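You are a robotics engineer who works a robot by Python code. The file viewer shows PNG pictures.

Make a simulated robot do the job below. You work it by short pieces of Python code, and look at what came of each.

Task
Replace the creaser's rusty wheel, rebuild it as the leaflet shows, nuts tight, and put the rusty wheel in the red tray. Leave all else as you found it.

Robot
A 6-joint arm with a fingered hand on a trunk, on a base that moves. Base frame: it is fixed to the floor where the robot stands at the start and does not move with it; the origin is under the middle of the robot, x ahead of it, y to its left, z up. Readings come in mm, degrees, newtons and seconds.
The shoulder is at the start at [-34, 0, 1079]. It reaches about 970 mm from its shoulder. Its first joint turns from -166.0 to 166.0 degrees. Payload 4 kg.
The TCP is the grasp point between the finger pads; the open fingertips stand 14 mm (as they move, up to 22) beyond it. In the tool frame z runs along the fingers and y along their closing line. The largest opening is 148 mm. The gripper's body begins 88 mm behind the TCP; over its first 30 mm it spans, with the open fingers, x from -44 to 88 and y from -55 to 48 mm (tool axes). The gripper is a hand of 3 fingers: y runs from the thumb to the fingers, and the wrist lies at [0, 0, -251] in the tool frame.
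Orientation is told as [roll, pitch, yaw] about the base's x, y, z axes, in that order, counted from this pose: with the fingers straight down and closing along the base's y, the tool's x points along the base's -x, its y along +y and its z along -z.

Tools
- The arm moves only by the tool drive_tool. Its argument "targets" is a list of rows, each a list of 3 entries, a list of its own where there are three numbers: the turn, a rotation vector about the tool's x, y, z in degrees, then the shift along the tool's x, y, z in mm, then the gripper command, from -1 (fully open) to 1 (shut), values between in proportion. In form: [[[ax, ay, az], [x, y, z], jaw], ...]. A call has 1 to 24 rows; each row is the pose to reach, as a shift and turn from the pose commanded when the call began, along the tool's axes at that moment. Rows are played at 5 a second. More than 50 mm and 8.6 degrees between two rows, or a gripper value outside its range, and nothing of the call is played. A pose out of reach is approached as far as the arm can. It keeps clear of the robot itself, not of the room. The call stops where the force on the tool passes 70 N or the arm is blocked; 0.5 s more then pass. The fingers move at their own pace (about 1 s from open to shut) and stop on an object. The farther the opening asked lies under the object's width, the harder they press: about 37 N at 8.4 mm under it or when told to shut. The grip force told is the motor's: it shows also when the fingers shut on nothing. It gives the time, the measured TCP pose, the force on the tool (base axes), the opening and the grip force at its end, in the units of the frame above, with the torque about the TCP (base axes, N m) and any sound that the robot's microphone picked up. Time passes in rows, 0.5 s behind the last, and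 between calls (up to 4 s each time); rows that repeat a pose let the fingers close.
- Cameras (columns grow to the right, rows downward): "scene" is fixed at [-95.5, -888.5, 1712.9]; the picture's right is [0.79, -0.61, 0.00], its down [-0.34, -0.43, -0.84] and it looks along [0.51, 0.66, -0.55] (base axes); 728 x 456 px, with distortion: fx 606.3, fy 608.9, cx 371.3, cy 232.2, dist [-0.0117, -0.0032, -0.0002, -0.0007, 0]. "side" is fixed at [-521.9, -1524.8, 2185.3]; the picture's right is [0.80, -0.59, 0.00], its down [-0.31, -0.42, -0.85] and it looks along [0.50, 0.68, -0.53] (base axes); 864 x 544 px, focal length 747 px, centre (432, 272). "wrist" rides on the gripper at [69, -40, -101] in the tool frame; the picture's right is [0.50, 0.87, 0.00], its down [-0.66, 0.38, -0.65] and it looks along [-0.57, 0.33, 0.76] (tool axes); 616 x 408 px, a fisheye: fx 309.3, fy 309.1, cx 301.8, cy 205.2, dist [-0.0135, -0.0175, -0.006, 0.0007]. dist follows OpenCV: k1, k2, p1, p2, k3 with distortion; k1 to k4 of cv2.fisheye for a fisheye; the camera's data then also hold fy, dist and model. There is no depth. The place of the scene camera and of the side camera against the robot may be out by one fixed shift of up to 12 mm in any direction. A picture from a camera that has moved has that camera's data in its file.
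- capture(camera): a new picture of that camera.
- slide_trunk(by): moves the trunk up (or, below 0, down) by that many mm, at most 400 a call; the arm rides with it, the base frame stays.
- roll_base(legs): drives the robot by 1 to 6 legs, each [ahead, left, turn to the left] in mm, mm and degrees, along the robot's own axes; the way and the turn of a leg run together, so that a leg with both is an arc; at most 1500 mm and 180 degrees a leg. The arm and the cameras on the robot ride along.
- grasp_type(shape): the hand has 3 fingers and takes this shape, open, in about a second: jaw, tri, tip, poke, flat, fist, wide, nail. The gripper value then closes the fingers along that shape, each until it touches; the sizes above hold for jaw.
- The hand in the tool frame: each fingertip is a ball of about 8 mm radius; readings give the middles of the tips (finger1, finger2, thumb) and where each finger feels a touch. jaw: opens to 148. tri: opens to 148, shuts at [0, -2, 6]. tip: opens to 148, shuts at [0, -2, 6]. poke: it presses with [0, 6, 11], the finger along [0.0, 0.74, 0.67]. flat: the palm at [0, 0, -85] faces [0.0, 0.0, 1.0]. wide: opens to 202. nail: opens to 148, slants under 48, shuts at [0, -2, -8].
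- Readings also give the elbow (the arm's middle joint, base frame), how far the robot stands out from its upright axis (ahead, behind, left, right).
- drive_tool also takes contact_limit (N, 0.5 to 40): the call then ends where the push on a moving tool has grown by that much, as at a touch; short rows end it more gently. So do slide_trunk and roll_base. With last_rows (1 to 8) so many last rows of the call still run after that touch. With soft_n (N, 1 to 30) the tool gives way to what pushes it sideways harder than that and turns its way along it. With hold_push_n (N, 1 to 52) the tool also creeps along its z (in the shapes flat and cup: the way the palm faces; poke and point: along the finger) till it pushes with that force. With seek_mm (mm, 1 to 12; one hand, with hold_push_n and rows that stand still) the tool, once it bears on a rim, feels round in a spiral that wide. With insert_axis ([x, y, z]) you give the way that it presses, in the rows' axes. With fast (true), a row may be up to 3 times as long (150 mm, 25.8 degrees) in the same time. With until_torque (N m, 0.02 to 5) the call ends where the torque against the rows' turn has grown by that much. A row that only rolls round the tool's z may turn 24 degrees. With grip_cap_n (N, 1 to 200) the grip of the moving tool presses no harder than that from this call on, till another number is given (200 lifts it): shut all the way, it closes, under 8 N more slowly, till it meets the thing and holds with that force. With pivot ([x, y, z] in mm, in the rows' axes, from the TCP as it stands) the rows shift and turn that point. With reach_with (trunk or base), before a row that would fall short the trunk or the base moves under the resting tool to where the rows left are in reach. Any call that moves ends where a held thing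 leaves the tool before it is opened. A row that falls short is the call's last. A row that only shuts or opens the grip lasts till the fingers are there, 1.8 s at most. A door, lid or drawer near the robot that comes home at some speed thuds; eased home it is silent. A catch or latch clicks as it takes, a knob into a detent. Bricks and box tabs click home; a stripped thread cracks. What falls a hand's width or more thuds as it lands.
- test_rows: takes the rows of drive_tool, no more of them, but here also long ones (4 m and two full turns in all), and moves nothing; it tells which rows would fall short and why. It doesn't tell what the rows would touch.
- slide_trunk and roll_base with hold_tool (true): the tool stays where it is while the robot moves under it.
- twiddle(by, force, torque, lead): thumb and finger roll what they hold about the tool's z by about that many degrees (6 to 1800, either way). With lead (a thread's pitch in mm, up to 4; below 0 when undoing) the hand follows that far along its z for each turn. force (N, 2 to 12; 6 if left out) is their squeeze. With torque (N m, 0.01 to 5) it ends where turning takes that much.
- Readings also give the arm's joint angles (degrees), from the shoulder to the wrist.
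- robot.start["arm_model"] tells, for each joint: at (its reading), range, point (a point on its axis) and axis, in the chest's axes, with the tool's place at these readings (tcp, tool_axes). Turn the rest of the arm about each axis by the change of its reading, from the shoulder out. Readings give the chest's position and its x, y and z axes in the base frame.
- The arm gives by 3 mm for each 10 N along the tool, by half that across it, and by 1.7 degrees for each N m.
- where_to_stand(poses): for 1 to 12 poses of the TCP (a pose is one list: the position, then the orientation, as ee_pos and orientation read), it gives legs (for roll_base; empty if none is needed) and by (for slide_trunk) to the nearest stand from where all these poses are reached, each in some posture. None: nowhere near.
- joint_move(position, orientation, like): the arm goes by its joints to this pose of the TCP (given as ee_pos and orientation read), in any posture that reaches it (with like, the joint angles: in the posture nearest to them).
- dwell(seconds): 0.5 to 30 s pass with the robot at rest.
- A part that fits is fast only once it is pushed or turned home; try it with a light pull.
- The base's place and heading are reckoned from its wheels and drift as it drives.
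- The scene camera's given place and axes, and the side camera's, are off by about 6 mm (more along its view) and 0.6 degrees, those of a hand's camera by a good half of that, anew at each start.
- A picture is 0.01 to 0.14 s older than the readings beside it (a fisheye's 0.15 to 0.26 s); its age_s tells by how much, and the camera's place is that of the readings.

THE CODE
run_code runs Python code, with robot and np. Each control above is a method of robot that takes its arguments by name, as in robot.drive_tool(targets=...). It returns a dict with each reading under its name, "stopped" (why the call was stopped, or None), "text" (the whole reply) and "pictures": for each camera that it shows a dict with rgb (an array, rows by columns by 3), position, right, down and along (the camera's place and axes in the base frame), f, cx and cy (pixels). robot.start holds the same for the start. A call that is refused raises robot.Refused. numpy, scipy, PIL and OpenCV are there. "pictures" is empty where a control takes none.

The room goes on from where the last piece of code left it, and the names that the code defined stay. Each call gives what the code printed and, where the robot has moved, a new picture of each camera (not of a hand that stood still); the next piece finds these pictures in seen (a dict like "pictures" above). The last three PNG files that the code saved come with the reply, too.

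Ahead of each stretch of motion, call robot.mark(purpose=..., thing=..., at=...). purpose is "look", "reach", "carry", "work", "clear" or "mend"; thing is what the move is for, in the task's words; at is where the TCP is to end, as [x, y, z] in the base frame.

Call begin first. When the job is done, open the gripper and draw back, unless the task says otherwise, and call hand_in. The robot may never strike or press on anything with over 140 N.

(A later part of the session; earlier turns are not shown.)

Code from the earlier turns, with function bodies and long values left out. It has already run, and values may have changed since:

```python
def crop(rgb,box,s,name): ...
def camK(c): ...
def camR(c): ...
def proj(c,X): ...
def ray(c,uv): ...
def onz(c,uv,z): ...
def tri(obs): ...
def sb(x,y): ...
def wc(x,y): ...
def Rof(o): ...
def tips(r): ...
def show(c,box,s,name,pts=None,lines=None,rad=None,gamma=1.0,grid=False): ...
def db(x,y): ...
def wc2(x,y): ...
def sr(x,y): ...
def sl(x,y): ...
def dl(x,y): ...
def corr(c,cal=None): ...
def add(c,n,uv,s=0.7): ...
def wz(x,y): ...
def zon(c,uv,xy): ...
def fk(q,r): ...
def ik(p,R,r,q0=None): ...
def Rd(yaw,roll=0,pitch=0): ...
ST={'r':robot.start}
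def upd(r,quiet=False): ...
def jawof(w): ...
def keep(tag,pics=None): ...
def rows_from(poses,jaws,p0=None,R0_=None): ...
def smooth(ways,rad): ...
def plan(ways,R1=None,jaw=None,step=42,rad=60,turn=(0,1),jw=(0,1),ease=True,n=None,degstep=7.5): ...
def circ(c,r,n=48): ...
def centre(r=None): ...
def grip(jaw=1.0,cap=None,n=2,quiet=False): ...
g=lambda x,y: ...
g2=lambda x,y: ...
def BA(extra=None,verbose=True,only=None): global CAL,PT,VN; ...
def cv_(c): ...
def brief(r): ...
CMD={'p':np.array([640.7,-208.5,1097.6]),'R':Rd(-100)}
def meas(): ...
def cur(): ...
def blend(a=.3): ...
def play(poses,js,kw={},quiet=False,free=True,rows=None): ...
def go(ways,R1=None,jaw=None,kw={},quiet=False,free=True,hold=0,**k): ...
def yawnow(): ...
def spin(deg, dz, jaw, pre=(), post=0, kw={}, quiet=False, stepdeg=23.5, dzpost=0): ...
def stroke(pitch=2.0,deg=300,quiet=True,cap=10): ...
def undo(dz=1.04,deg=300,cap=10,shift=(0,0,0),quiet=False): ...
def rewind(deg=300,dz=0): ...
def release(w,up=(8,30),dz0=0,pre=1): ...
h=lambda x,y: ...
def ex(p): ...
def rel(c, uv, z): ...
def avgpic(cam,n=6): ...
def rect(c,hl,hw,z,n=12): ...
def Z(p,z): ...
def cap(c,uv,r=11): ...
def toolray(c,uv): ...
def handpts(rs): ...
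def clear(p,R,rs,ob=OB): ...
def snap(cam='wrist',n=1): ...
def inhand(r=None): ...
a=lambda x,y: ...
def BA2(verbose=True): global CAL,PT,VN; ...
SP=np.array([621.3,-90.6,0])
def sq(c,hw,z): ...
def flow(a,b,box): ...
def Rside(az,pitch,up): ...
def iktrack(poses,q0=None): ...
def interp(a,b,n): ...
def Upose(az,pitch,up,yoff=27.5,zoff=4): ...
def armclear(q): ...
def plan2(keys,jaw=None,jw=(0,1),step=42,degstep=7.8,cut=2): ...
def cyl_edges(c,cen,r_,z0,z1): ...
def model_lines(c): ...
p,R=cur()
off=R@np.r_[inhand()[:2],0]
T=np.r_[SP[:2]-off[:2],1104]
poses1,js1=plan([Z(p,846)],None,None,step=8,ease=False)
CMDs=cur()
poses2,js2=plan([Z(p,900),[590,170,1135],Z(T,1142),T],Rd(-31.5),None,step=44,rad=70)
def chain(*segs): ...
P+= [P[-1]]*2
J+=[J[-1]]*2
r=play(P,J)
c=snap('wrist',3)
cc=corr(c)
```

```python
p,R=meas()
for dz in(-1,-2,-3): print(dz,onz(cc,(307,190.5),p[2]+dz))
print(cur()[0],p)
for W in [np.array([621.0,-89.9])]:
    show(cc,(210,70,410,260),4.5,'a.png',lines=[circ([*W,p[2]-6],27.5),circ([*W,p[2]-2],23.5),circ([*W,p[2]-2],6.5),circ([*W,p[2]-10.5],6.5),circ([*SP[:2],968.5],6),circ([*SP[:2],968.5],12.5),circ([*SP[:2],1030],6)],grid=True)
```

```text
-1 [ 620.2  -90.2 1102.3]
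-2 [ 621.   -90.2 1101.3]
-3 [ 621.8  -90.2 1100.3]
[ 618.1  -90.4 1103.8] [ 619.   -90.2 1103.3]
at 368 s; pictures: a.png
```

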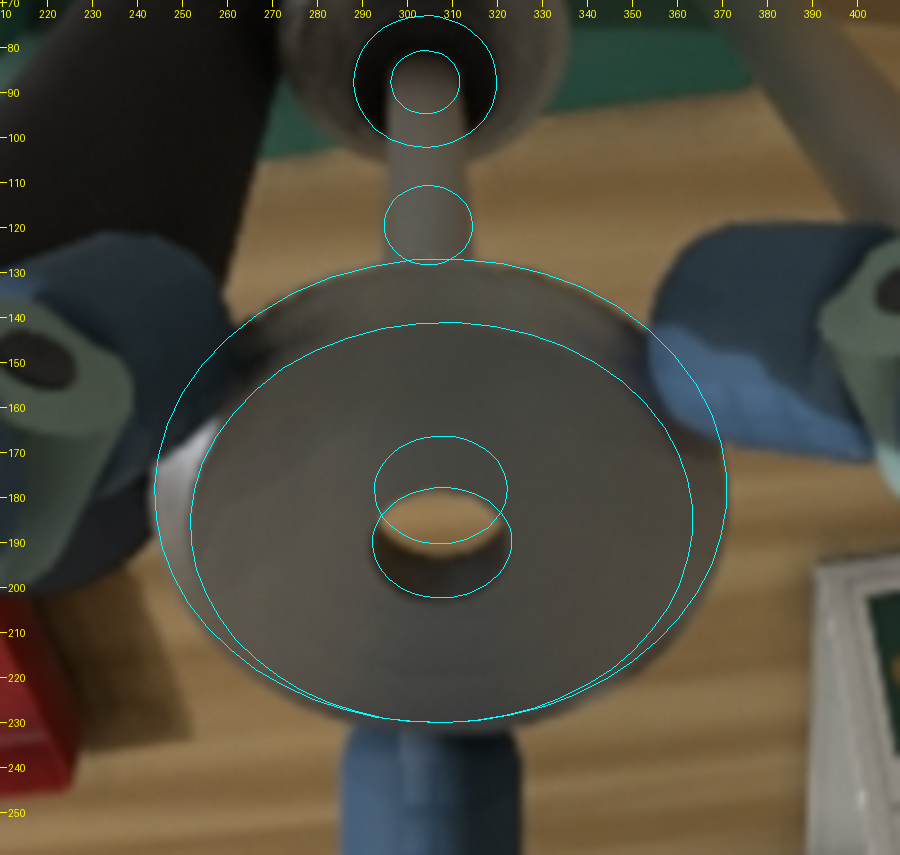

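```python
G=np.array([617.9,-90.8])
for z in (1060,1030,1000): print(z,clear(np.r_[G,z],Rd(-31.5),[42]*3))
P,J=chain(([np.r_[G,1096],np.r_[G,1078]],Rd(-31.5),None,dict(step=4,ease=False,rad=2)),([np.r_[G,1000]],None,None,dict(step=10,ease=False)))
print(len(P))
r=play(P,J,kw={'contact_limit':5})
print(inhand(),centre())
```

```text
1060 {'roller': (5.5, 2), 'shaft': (22.2, 2), 'postL': (6.9, 0), 'studL': (9.4, 0), 'postR': (70.1, 2), 'studR': (69.7, 2), 'spindle': (23.6, 1), 'low': (99.2, 1)}
1030 {'roller': (5.5, 2), 'shaft': (20.9, 2), 'postL': (4.8, 0), 'studL': (8.4, 0), 'postR': (64.6, 2), 'studR': (69.0, 2), 'spindle': (23.6, 1), 'low': (69.5, 1)}
1000 {'roller': (4.0, 2), 'shaft': (12.6, 3), 'postL': (3.9, 0), 'studL': (10.7, 0), 'postR': (64.5, 2), 'studR': (72.8, 2), 'spindle': (3.4, 3), 'low': (40.1, 1)}
15
t 371.6 pos [616.8, -88.0, 1045.9] ori [-0.1, 0.1, -31.4] F [-2.8, 6.3, 0.4] T [0.07, 0.06, 0.0] w 37.6 gf 11.6 stop stopped in row 12: the force on the tool changed by as much as was asked; the commanded pose now lies on the row's line, as far along as the tool got {}
   tips [[19.8, 11.6, 4.1], [-15.9, 9.4, 0.9], [-0.6, -16.8, 1.8]] touch [[16.7, 11.7, 12.9], [-11.0, 5.2, 0.4], None]
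[2.4 2.5 2.3] (array([ 616. ,  -84.6, 1043.6]), np.float64(19.581609104021258))
at 372 s; pictures: scene, wrist, side
```

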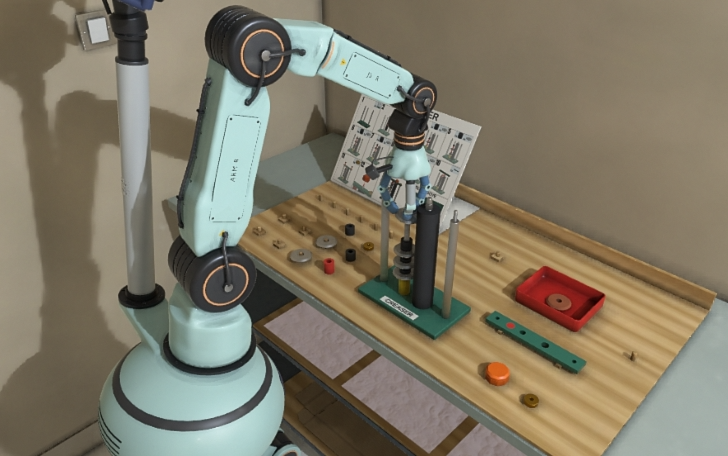

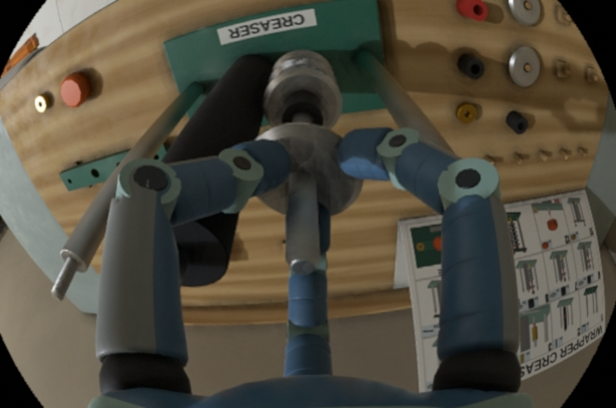

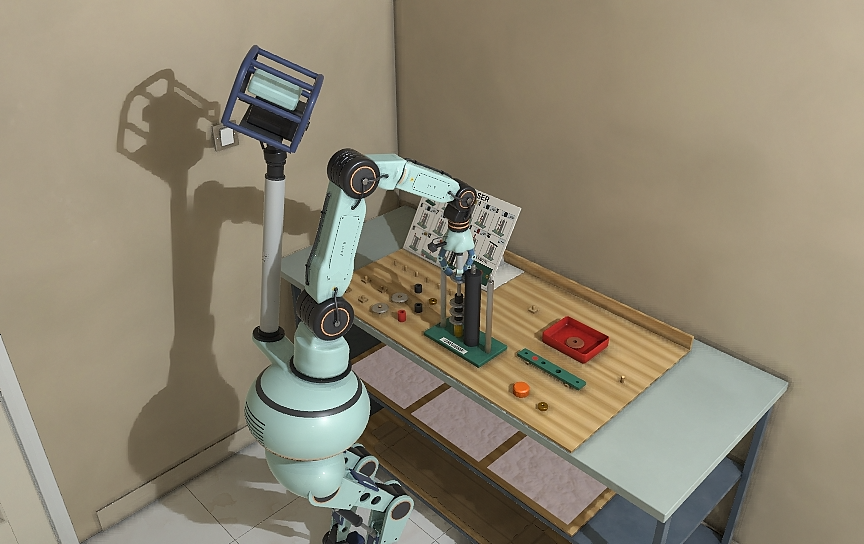

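```python
c=snap('wrist',3);cc=corr(c)
show(cc,(210,30,410,290),4,'a.png',lines=[circ([*SP[:2],z],27.5) for z in (973,1030)],grid=True)
s=snap('scene',3);show(corr(s),(360,150,460,310),6,'b.png',grid=True)
s2=snap('side',3);show(corr(s2),(420,220,500,350),7,'c.png',grid=True)
print(c['r']['text'] if 'text' in c['r'] else '')
print(cur()[0])
```

```text
clock: 371.6
ee_pos: [616.8, -88.0, 1045.9]
orientation: [-0.1, 0.1, -31.4]
force: [-2.8, 6.3, 0.4]
torque: [0.07, 0.06, 0.0]
grip_width: 37.6
grip_force: 11.6
shape: jaw
fingertips: [[19.8, 11.6, 4.1], [-15.9, 9.4, 0.9], [-0.6, -16.8, 1.8]]
touch: [[16.7, 11.7, 12.9], [-11.0, 5.2, 0.4], -]
joint angles: [2.5, 1.8, 0.0, 109.2, 0.5, 59.8, -60.9]
elbow: [301.4, -79.5, 1439.9]
joints allow a turn about the tool's z of: [230.0, -110.0]
trunk travel left (down, up): [-232.0, 85.0]
robot x, y, heading: [223.4, -75.2, 0.4]
stands out: [457.0, 300.0, 370.0, 260.0]
chest position: [159.4, -74.3, 1084.0]
chest axes: [[0.9863, 0.0061, -0.1649], [-0.0063, 1.0, -0.0007], [0.1649, 0.0017, 0.9863]]
stopped in row 12: the force on the tool changed by as much as was asked; the commanded pose now lies on the row's line, as far along as the tool got
[ 617.9  -90.8 1045.8]
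at 378 s; pictures: a.png, b.png, c.png
```

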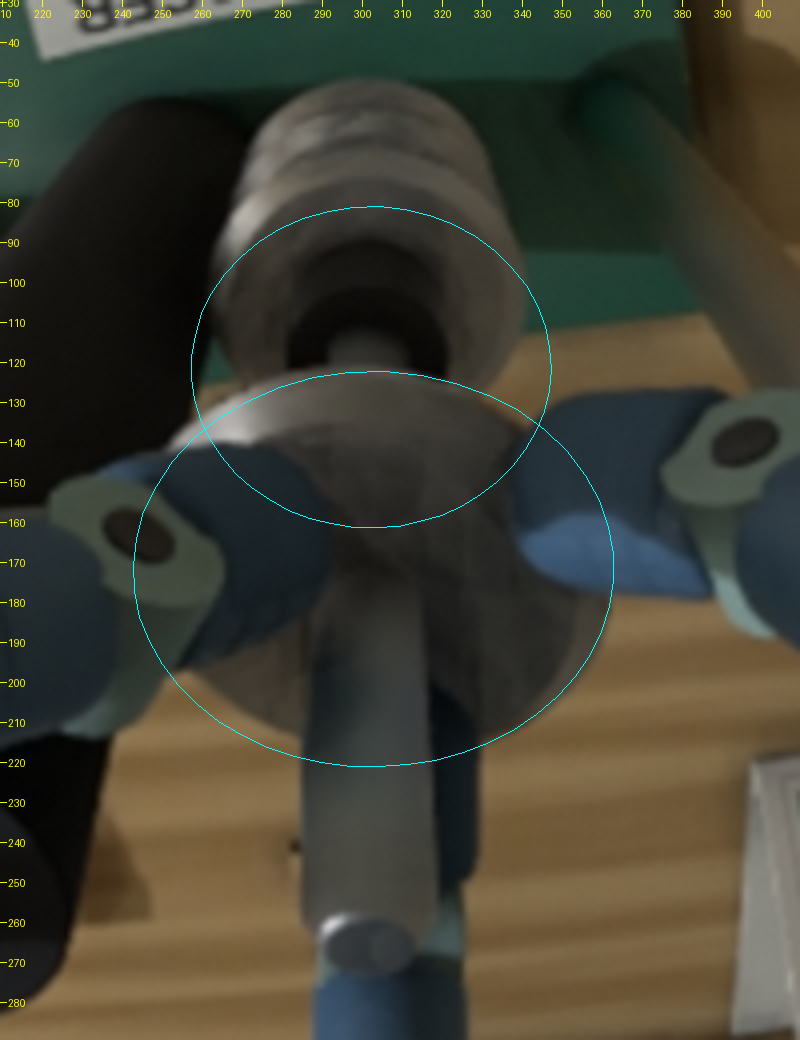

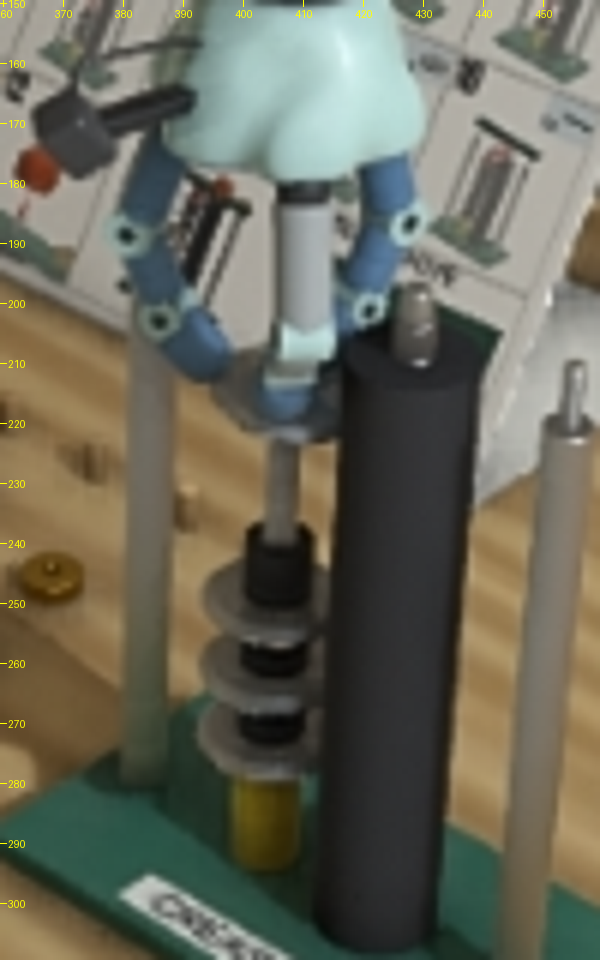

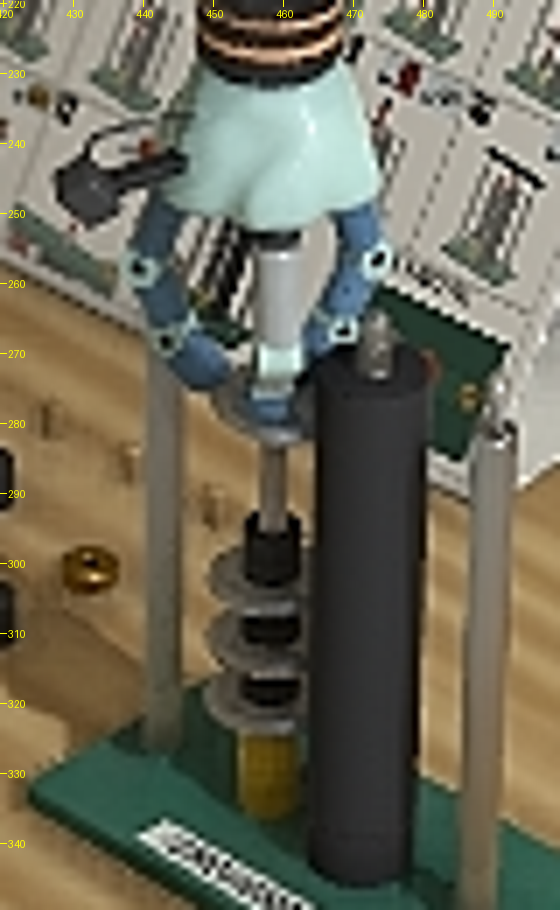

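```python
robot.mark(purpose="mend",thing="new wheel",at=[617.9,-90.8,1048.0])
p,R=cur()
r=play([(p+[0,0,1],R),(p+[0,0,2],R),(p+[0,0,2],R)],[jawof(62)]*3)
print(r['text'])
c=snap('wrist',2);cc=corr(c)
show(cc,(210,30,410,290),4,'a.png',lines=[circ([*SP[:2],z],27.5) for z in (973,1030)],grid=True)
s=snap('scene',3);show(corr(s),(360,150,460,310),6,'b.png',grid=True)
```

```text
t 379.7 pos [617.9, -90.9, 1047.7] ori [-0.1, 0.2, -31.4] F [-1.4, 0.3, -1.2] T [-0.02, 0.01, 0.0] w 61.2 gf 0.0 stop None {}
   tips [[33.8, 20.2, 6.4], [-33.0, 19.4, 5.1], [0.2, -38.8, 5.8]] touch None
clock: 379.7
ee_pos: [617.9, -90.9, 1047.7]
orientation: [-0.1, 0.2, -31.4]
force: [-1.4, 0.3, -1.2]
torque: [-0.02, 0.01, 0.0]
grip_width: 61.2
grip_force: 0.0
shape: jaw
fingertips: [[33.8, 20.2, 6.4], [-33.0, 19.4, 5.1], [0.2, -38.8, 5.8]]
joint angles: [2.8, 1.9, 0.0, 108.8, 0.6, 60.1, -61.3]
elbow: [301.4, -79.5, 1439.9]
joints allow a turn about the tool's z of: [230.0, -110.0]
trunk travel left (down, up): [-232.0, 85.0]
robot x, y, heading: [223.5, -75.3, 0.4]
stands out: [468.0, 300.0, 369.0, 260.0]
chest position: [160.3, -75.3, 1083.6]
chest axes: [[0.9862, 0.006, -0.1653], [-0.0061, 1.0, 0.0], [0.1653, 0.001, 0.9863]]
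at 380 s; pictures: scene, wrist, side, a.png, b.png
```

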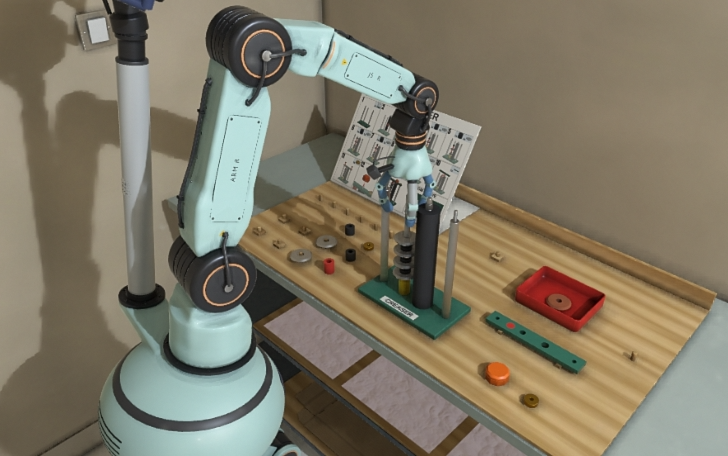

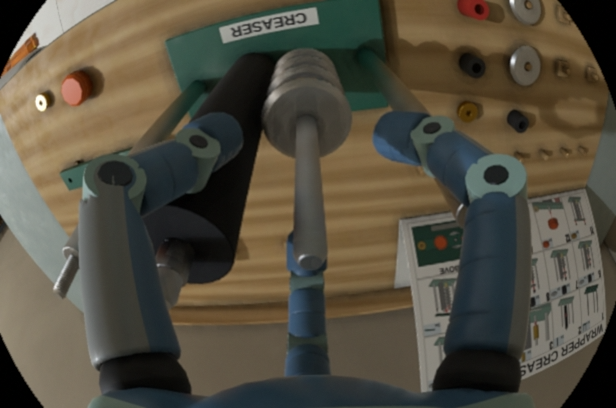

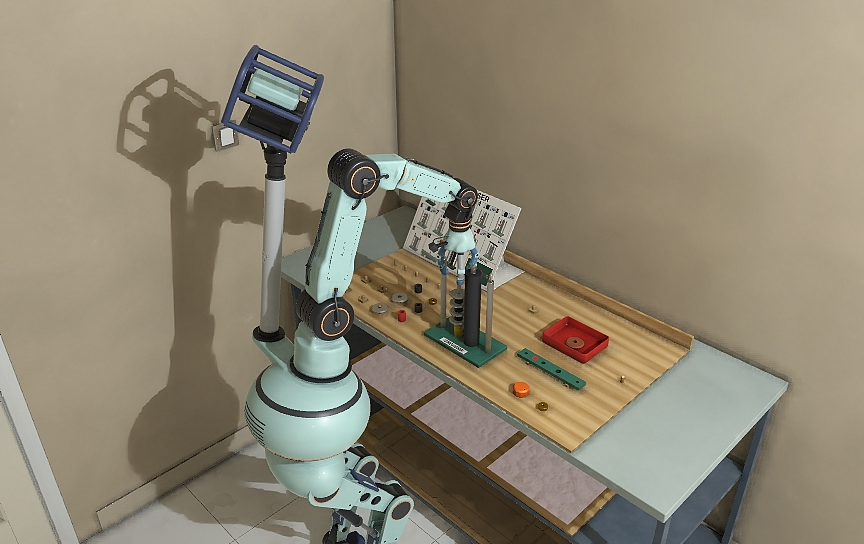

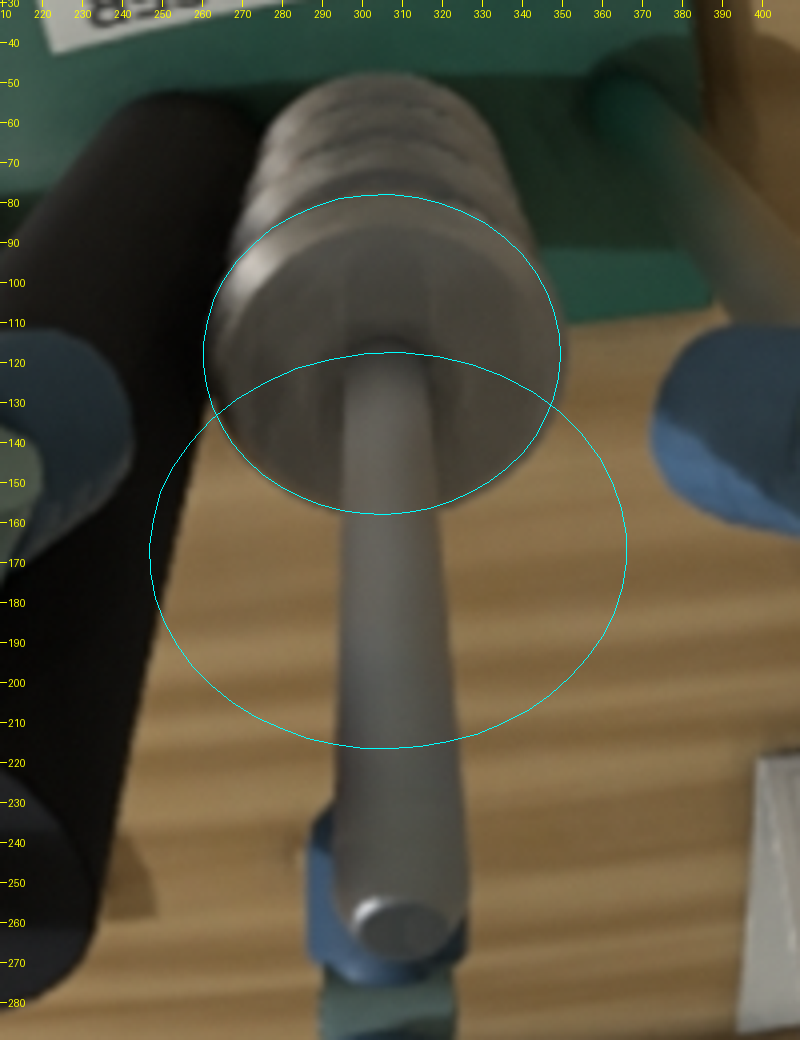

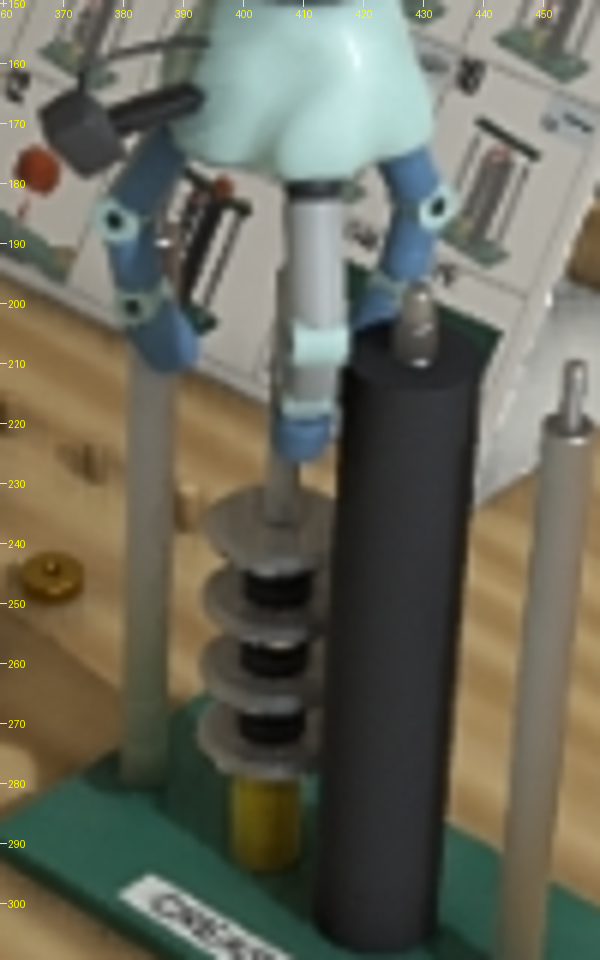

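```python
keep('N1')
parts={'B':(677,199,831.3,12.5),'A':(610.5,105,831.3,12.5),'RED':(539.6,94.5,838.3,12.5),'W5':(595.1,190.5,820.5,27.5),'W6':(510.1,177.4,820.5,27.5),'NUTL':(676,114.3,819.5,13.5)}
L=[circ(v[:3],v[3]) for v in parts.values()]
show(cc,(430,0,570,150),7,'a.png',lines=L,grid=True,gamma=.7)
show(corr(s),(280,210,390,285),9,'b.png',lines=L,grid=True)
```

```text
at 380 s; pictures: a.png, b.png
```

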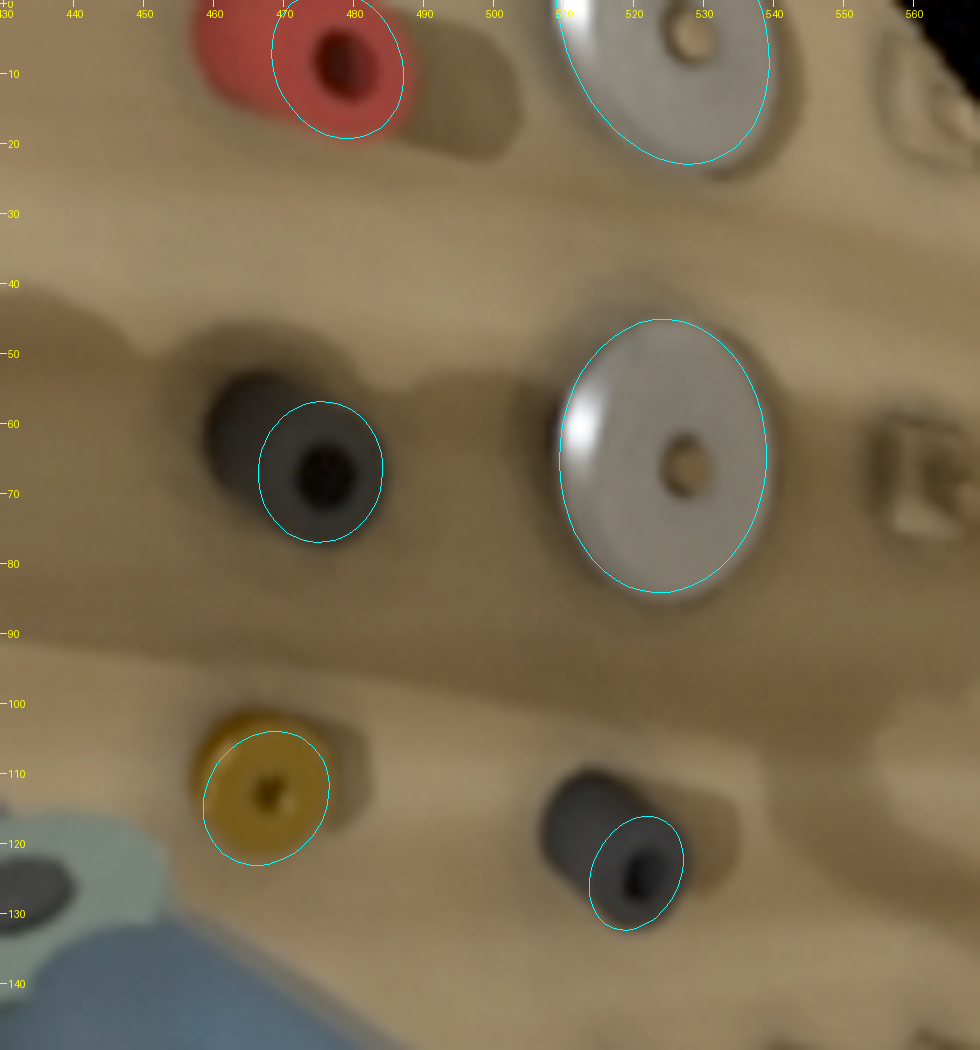

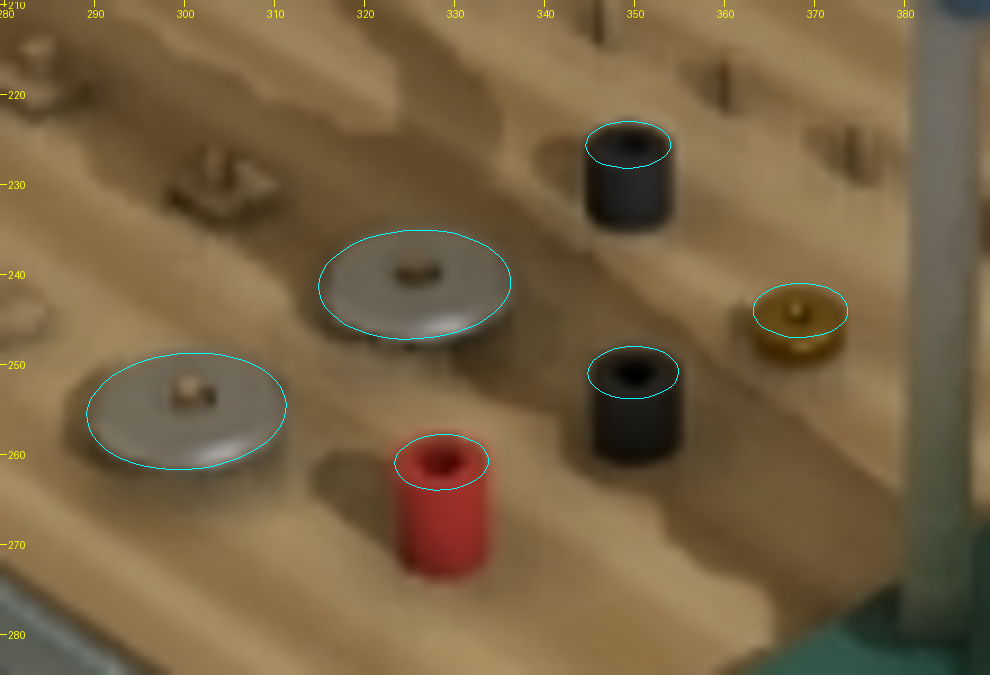

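```python
def minclear(P,rad):
    out={}
    K=[cur()]+list(P)
    for a,b in zip(K[:-1],K[1:]):
        for t in (0.25,.5,.75,1):
            q=a[0]+t*(np.array(b[0])-a[0])
            for k,v in clear(q,b[1],rad).items():
                if k not in out or v[0]<out[k][0]: out[k]=(round(float(v[0]),1),q.round(0))
    return out
p,R=cur()
TB=np.array([674.5,199.3,832.0])
P,J=chain(([Z(p,1140),[650,60,1135],Z(TB,900),Z(TB,846)],Rd(-31.5),jawof(42),dict(step=44,rad=45,jw=(.1,.6))),([TB],None,None,dict(step=8,ease=False)))
print(len(P),minclear(P,[39]*3))
if min(v[0] for v in minclear(P,[39]*3).values())>3:
    robot.mark(purpose="reach",thing="black spacer",at=TB.tolist())
    r=play(P+[P[-1]],J+[J[-1]])
    if r['stopped'] is None:
        r=grip(1.0,10,n=3);print(inhand())
```

```text
17 {'roller': (5.1, array([ 618.,  -91., 1052.])), 'shaft': (21.6, array([ 618.,  -91., 1052.])), 'postL': (6.5, array([ 618.,  -91., 1052.])), 'studL': (8.8, array([ 618.,  -91., 1052.])), 'postR': (68.9, array([ 618.,  -91., 1052.])), 'studR': (69.5, array([ 618.,  -91., 1052.])), 'spindle': (20.6, array([ 618.,  -91., 1052.])), 'low': (90.8, array([ 618.,  -91., 1052.]))}
t 383.5 pos [674.3, 200.0, 832.7] ori [0.0, 0.0, -31.4] F [0.2, 0.2, -0.5] T [0.03, -0.02, 0.03] w 42.0 gf 0.1 stop None {}
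   tips [[25.3, 14.4, 6.5], [-25.4, 14.7, 5.7], [-0.3, -29.4, 6.4]] touch None
t 385.2 pos [674.0, 200.0, 832.5] ori [0.0, 0.0, -31.4] F [-0.07, 0.28, 0.38] T [0.03, 0.01, 0.02] w 20.7 gf 10.0 stop None {}
   tips [[13.8, 8.1, 6.2], [-16.9, 9.7, 5.7], [0.1, -16.4, 5.1]] touch [[9.2, 6.1, 5.8], [-10.8, 8.3, 5.1], [-1.9, -10.2, 5.4]]
   centre (array([676.1, 199.7, 826.8]), np.float64(17.361874345344006))
[-2.   0.8  5.7]
at 385 s; pictures: scene, wrist, side
```

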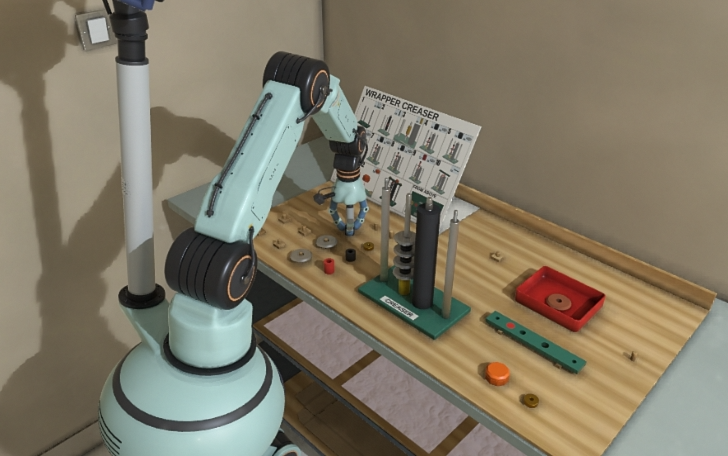

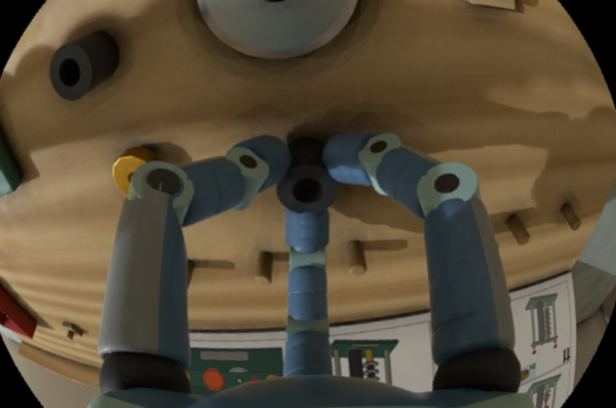

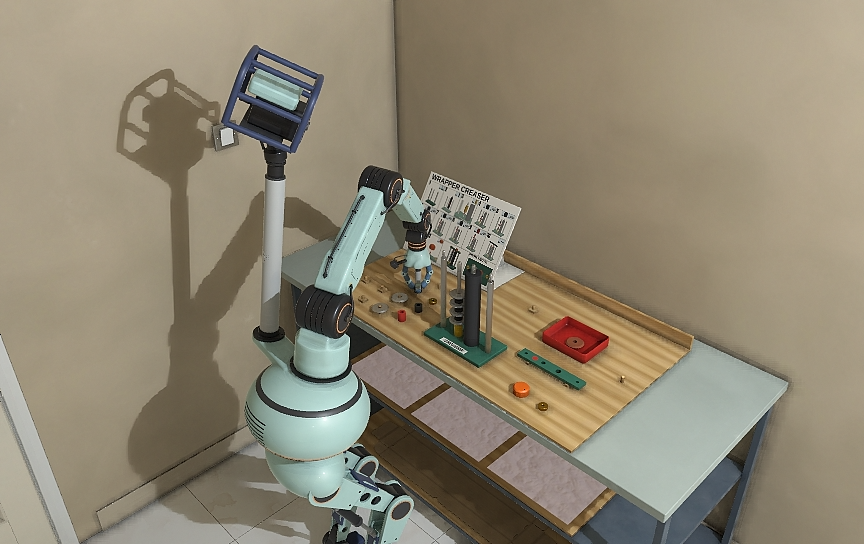

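```python
def carry_to_spindle(thing,zhover,zend,yaw=-31.5,lift=12,via=None,rad=[20]*3,off=None):
    p,R=cur();R1=Rd(yaw)
    o=R1@np.r_[inhand()[:2],0] if off is None else np.r_[off,0]
    T=np.r_[SP[:2]-o[:2],zhover]
    via=via or [p[0]*.5+T[0]*.5,70,1148]
    P,J=chain(([p+[0,0,lift]],None,None,dict(step=8,ease=False)),([Z(p,900),via,Z(T,1155),T],R1,None,dict(step=44,rad=50)))
    P+=[P[-1]]*2;J+=[J[-1]]*2
    mc=minclear(P,rad);print(len(P),T,{k:v[0] for k,v in mc.items()})
    assert min(v[0] for v in mc.values())>8
    robot.mark(purpose="carry",thing=thing,at=[float(T[0]),float(T[1]),float(zend)])
    return play(P,J)
r=carry_to_spindle("black spacer",1114,1000.3)
print(inhand(),centre(),cur()[0])
c=snap('wrist',3);cc=corr(c);p,R=meas()
show(cc,(250,90,370,230),7,'a.png',lines=[circ([*SP[:2],1081.6],3.75),circ([*SP[:2],1040],6),circ([*SP[:2],p[2]-1.2],12.5),circ([*SP[:2],p[2]-1.2],6.5),circ([*SP[:2],p[2]-23.2],12.5)],grid=True,gamma=.6)
```

```text
18 [ 619.2  -90.3 1114. ] {'roller': 33.9, 'shaft': 28.7, 'postL': 42.1, 'studL': 32.7, 'postR': 95.2, 'studR': 91.6, 'spindle': 20.3, 'low': 152.5}
t 388.9 pos [618.5, -91.6, 1111.5] ori [0.0, 0.0, -31.4] F [1.03, -0.37, -0.28] T [0.02, -0.03, 0.01] w 21.2 gf 9.9 stop None {}
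   tips [[14.1, 7.2, 4.8], [-16.9, 9.7, 5.7], [0.1, -16.4, 4.5]] touch [[8.9, 7.2, 5.0], [-12.2, 8.7, 4.9], [-2.1, -10.7, 5.1]]
[-2.   0.8  5. ] (array([ 620.6,  -92. , 1106.5]), np.float64(17.337616194025824)) [ 619.   -90.7 1113.2]
at 389 s; pictures: scene, wrist, side, a.png
```

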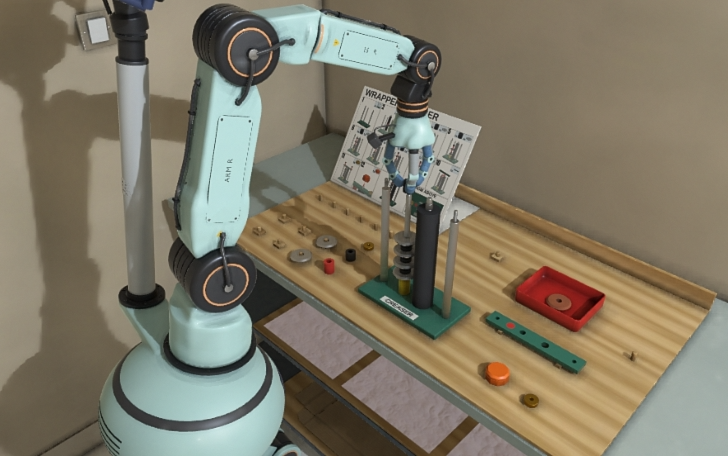

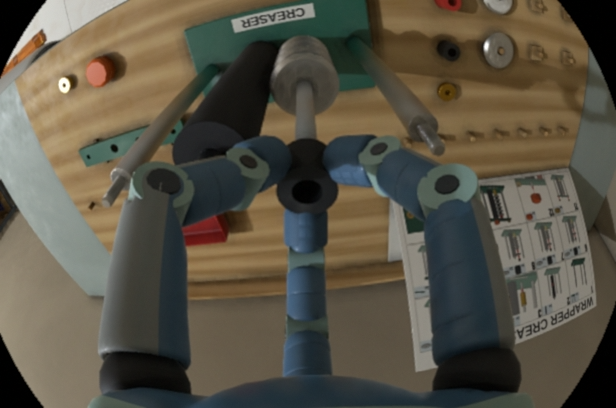

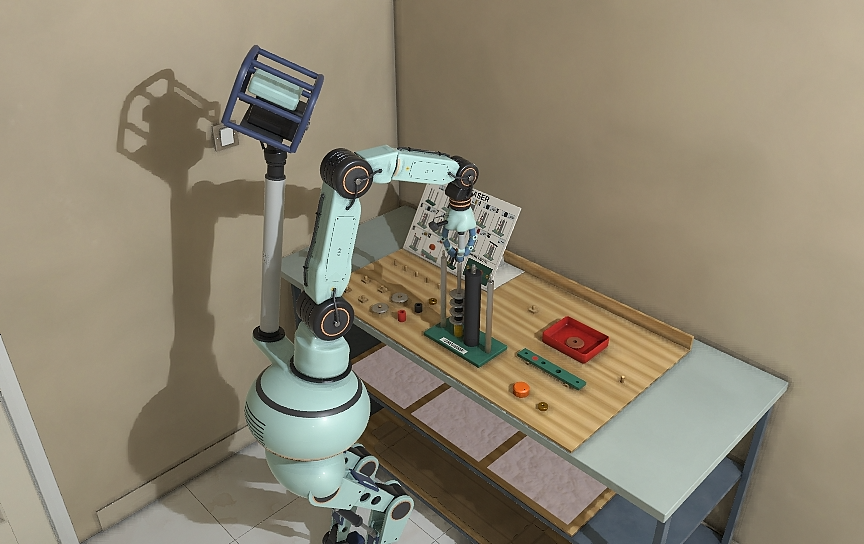

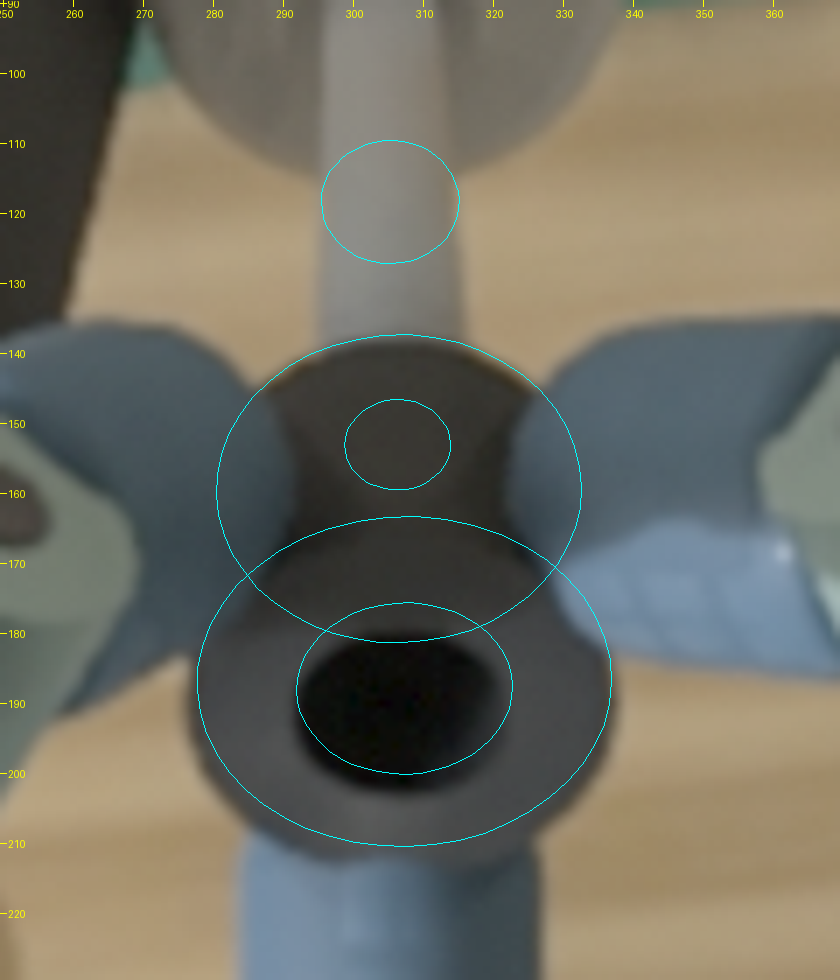

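```python
G=np.array([618.7,-90.5])
print(clear(np.r_[G,1000],Rd(-31.5),[20]*3),clear(np.r_[G,1000],Rd(-31.5),[28]*3))
P,J=chain(([np.r_[G,1108],np.r_[G,1094]],Rd(-31.5),None,dict(step=4.5,ease=False,rad=2)),([np.r_[G,1000.3]],None,None,dict(step=10,ease=False)))
r=play(P,J,kw={'contact_limit':5})
print(inhand(),centre(),cur()[0])
```

```text
{'roller': (2.8, 2), 'shaft': (12.6, 3), 'postL': (4.2, 0), 'studL': (13.0, 0), 'postR': (69.2, 2), 'studR': (77.3, 2), 'spindle': (2.4, 1), 'low': (38.5, 0)} {'roller': (2.9, 2), 'shaft': (12.6, 3), 'postL': (3.3, 0), 'studL': (12.0, 0), 'postR': (67.4, 2), 'studR': (75.8, 2), 'spindle': (3.4, 3), 'low': (38.5, 1)}
t 394.0 pos [618.9, -89.4, 1000.1] ori [0.0, 0.0, -31.4] F [1.0, 0.5, 0.5] T [-0.03, -0.01, -0.02] w 21.1 gf 9.7 stop None {}
   tips [[13.6, 9.5, 5.0], [-16.9, 9.7, 5.7], [0.1, -16.4, 4.5]] touch [[9.0, 7.3, 5.4], [-12.7, 8.2, 4.7], [-2.4, -11.1, 5.2]]
[-1.7  1.   5.1] (array([620.9, -89.4, 995. ]), np.float64(17.50331784061562)) [ 618.8  -90.2 1000.2]
at 394 s; pictures: scene, wrist, side
```

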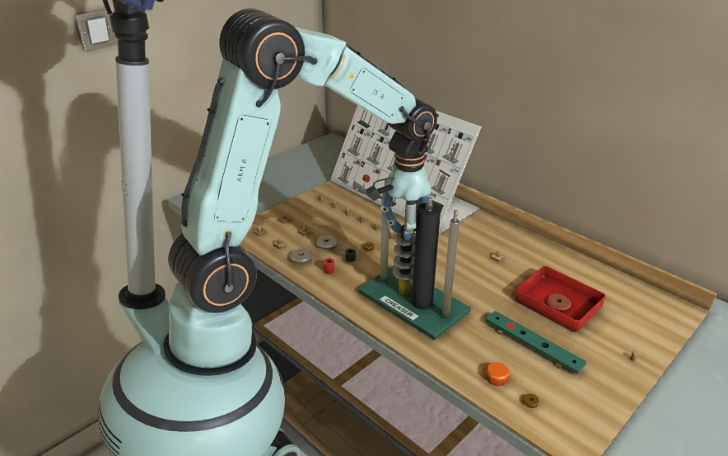

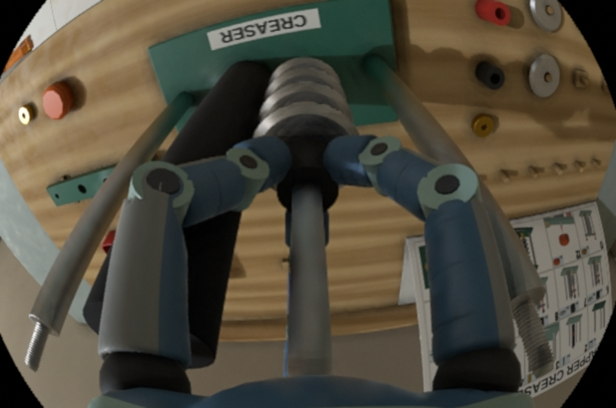

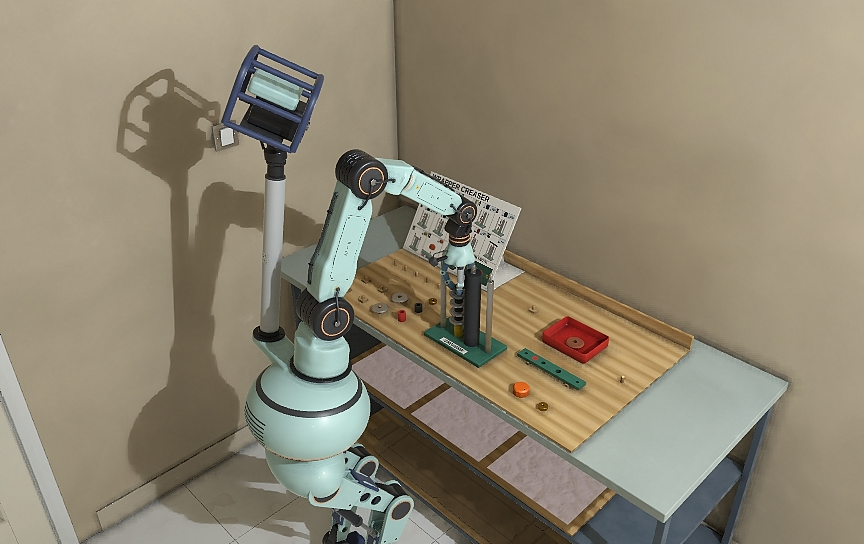

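```python
def leave_and_reach(thing,released,T,yaw,w_rel,w_new,cap,via=None,radchk=28):
    p,R=cur();T=np.array(T,float)
    robot.mark(purpose="clear",thing=released,at=[float(p[0]),float(p[1]),1110.0])
    j=jawof(w_rel)
    P,J=chain(([p],None,j,dict(n=1)),([p+[0,0,10]],None,None,dict(step=10,ease=False)))
    J=[j]*len(P)
    sv=(CMD['p'].copy(),ST['jaw']);CMD['p']=np.array(P[-1][0]);ST['jaw']=j
    via=via or [p[0]*.5+T[0]*.5,50,1135]
    P2,J2=chain(([Z(p,1142),via,Z(T,905),T+[0,0,16]],Rd(yaw),jawof(w_new),dict(step=44,rad=45,jw=(.35,.75),turn=(.3,.8))),([T],None,None,dict(step=8,ease=False)))
    CMD['p'],ST['jaw']=sv
    P+=P2+[P2[-1]];J+=J2+[J2[-1]]
    mc=minclear(P,[radchk]*3);print(len(P),{k:v[0] for k,v in mc.items()})
    assert min(v[0] for v in mc.values())>2
    robot.mark(purpose="reach",thing=thing,at=T.tolist())
    r=play(P,J)
    assert r['stopped'] is None
    r=grip(1.0,cap,n=3);print(inhand())
    return r
r=leave_and_reach("wheel","black spacer",[592.3,190.3,825.9],-31.5,38,70,12)
```

```text
20 {'roller': 3.0, 'shaft': 12.9, 'postL': 3.0, 'studL': 7.5, 'postR': 67.6, 'studR': 72.1, 'spindle': 3.6, 'low': 38.7}
t 398.9 pos [592.3, 189.5, 826.2] ori [0.0, 0.0, -31.4] F [-0.3, -0.3, 0.0] T [-0.01, 0.01, -0.01] w 70.7 gf 0.1 stop None {}
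   tips [[37.4, 21.6, 6.2], [-37.5, 20.6, 5.8], [1.5, -42.7, 5.0]] touch None
t 400.9 pos [592.4, 189.6, 826.0] ori [0.0, 0.0, -31.4] F [0.06, 0.0, -0.02] T [0.0, -0.01, 0.01] w 50.3 gf 12.0 stop None {}
   tips [[26.4, 15.4, 5.9], [-29.8, 16.6, 6.2], [-0.2, -30.8, 5.3]] touch [[21.8, 11.6, 5.3], [-26.3, 15.7, 5.4], [0.5, -25.9, 5.5]]
   centre (array([594.6, 189.4, 820.2]), np.float64(31.857589838550908))
[-2.   1.   5.8]
at 401 s; pictures: scene, wrist, side
```

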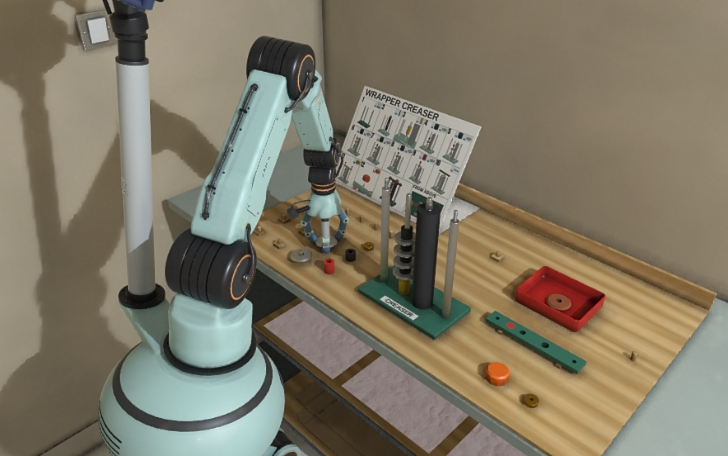

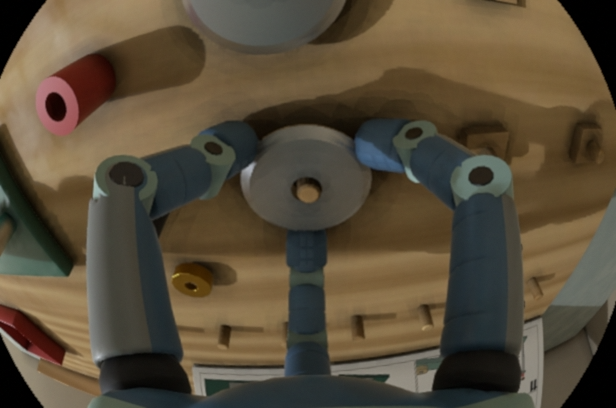

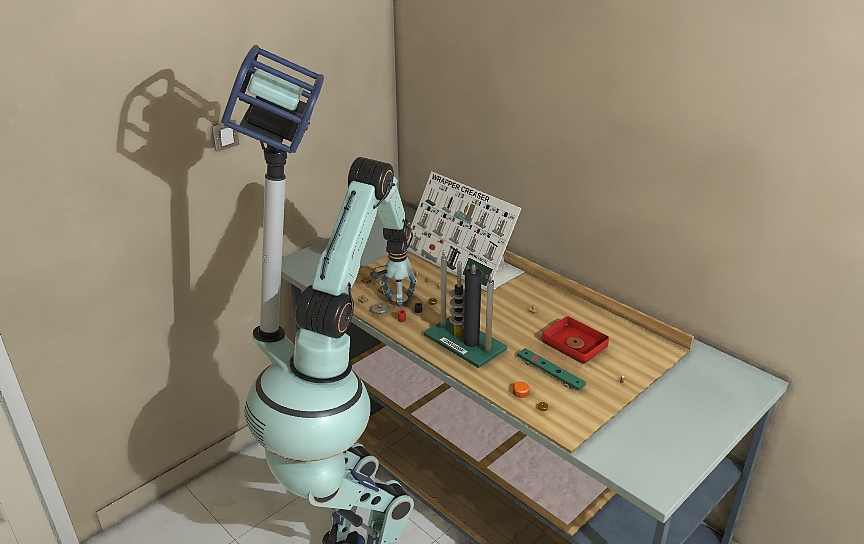

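```python
r=carry_to_spindle("wheel",1103,1009.5,lift=20,rad=[33]*3)
print(inhand(),centre(),cur()[0])
c=snap('wrist',3);cc=corr(c);p,R=meas()
W=SP[:2]
show(cc,(210,70,410,260),4.5,'a.png',lines=[circ([*W,p[2]-5.5],27.5),circ([*W,p[2]-1.3],23.5),circ([*W,p[2]-1.3],6.5),circ([*W,p[2]-10],6.5),circ([*SP[:2],999.3],6),circ([*SP[:2],999.3],12.5),circ([*SP[:2],1030],6)],grid=True,gamma=.8)
```

```text
19 [ 619.1  -90.4 1103. ] {'roller': 22.2, 'shaft': 21.8, 'postL': 27.1, 'studL': 19.7, 'postR': 83.8, 'studR': 82.5, 'spindle': 20.5, 'low': 141.6}
t 404.8 pos [618.0, -89.1, 1103.8] ori [0.0, 0.0, -31.4] F [-0.03, -0.42, -1.73] T [-0.02, -0.04, 0.01] w 50.8 gf 11.3 stop None {}
   tips [[27.8, 15.3, 5.8], [-30.2, 16.2, 5.0], [-0.7, -31.7, 5.1]] touch [[22.4, 12.2, 4.8], [-26.3, 14.5, 4.8], [-0.6, -26.4, 5.4]]
[-1.4  0.9  5.3] (array([ 619.7,  -89.1, 1098.5]), np.float64(32.592220179257176)) [ 618.7  -90.  1103.2]
at 405 s; pictures: scene, wrist, side, a.png
```

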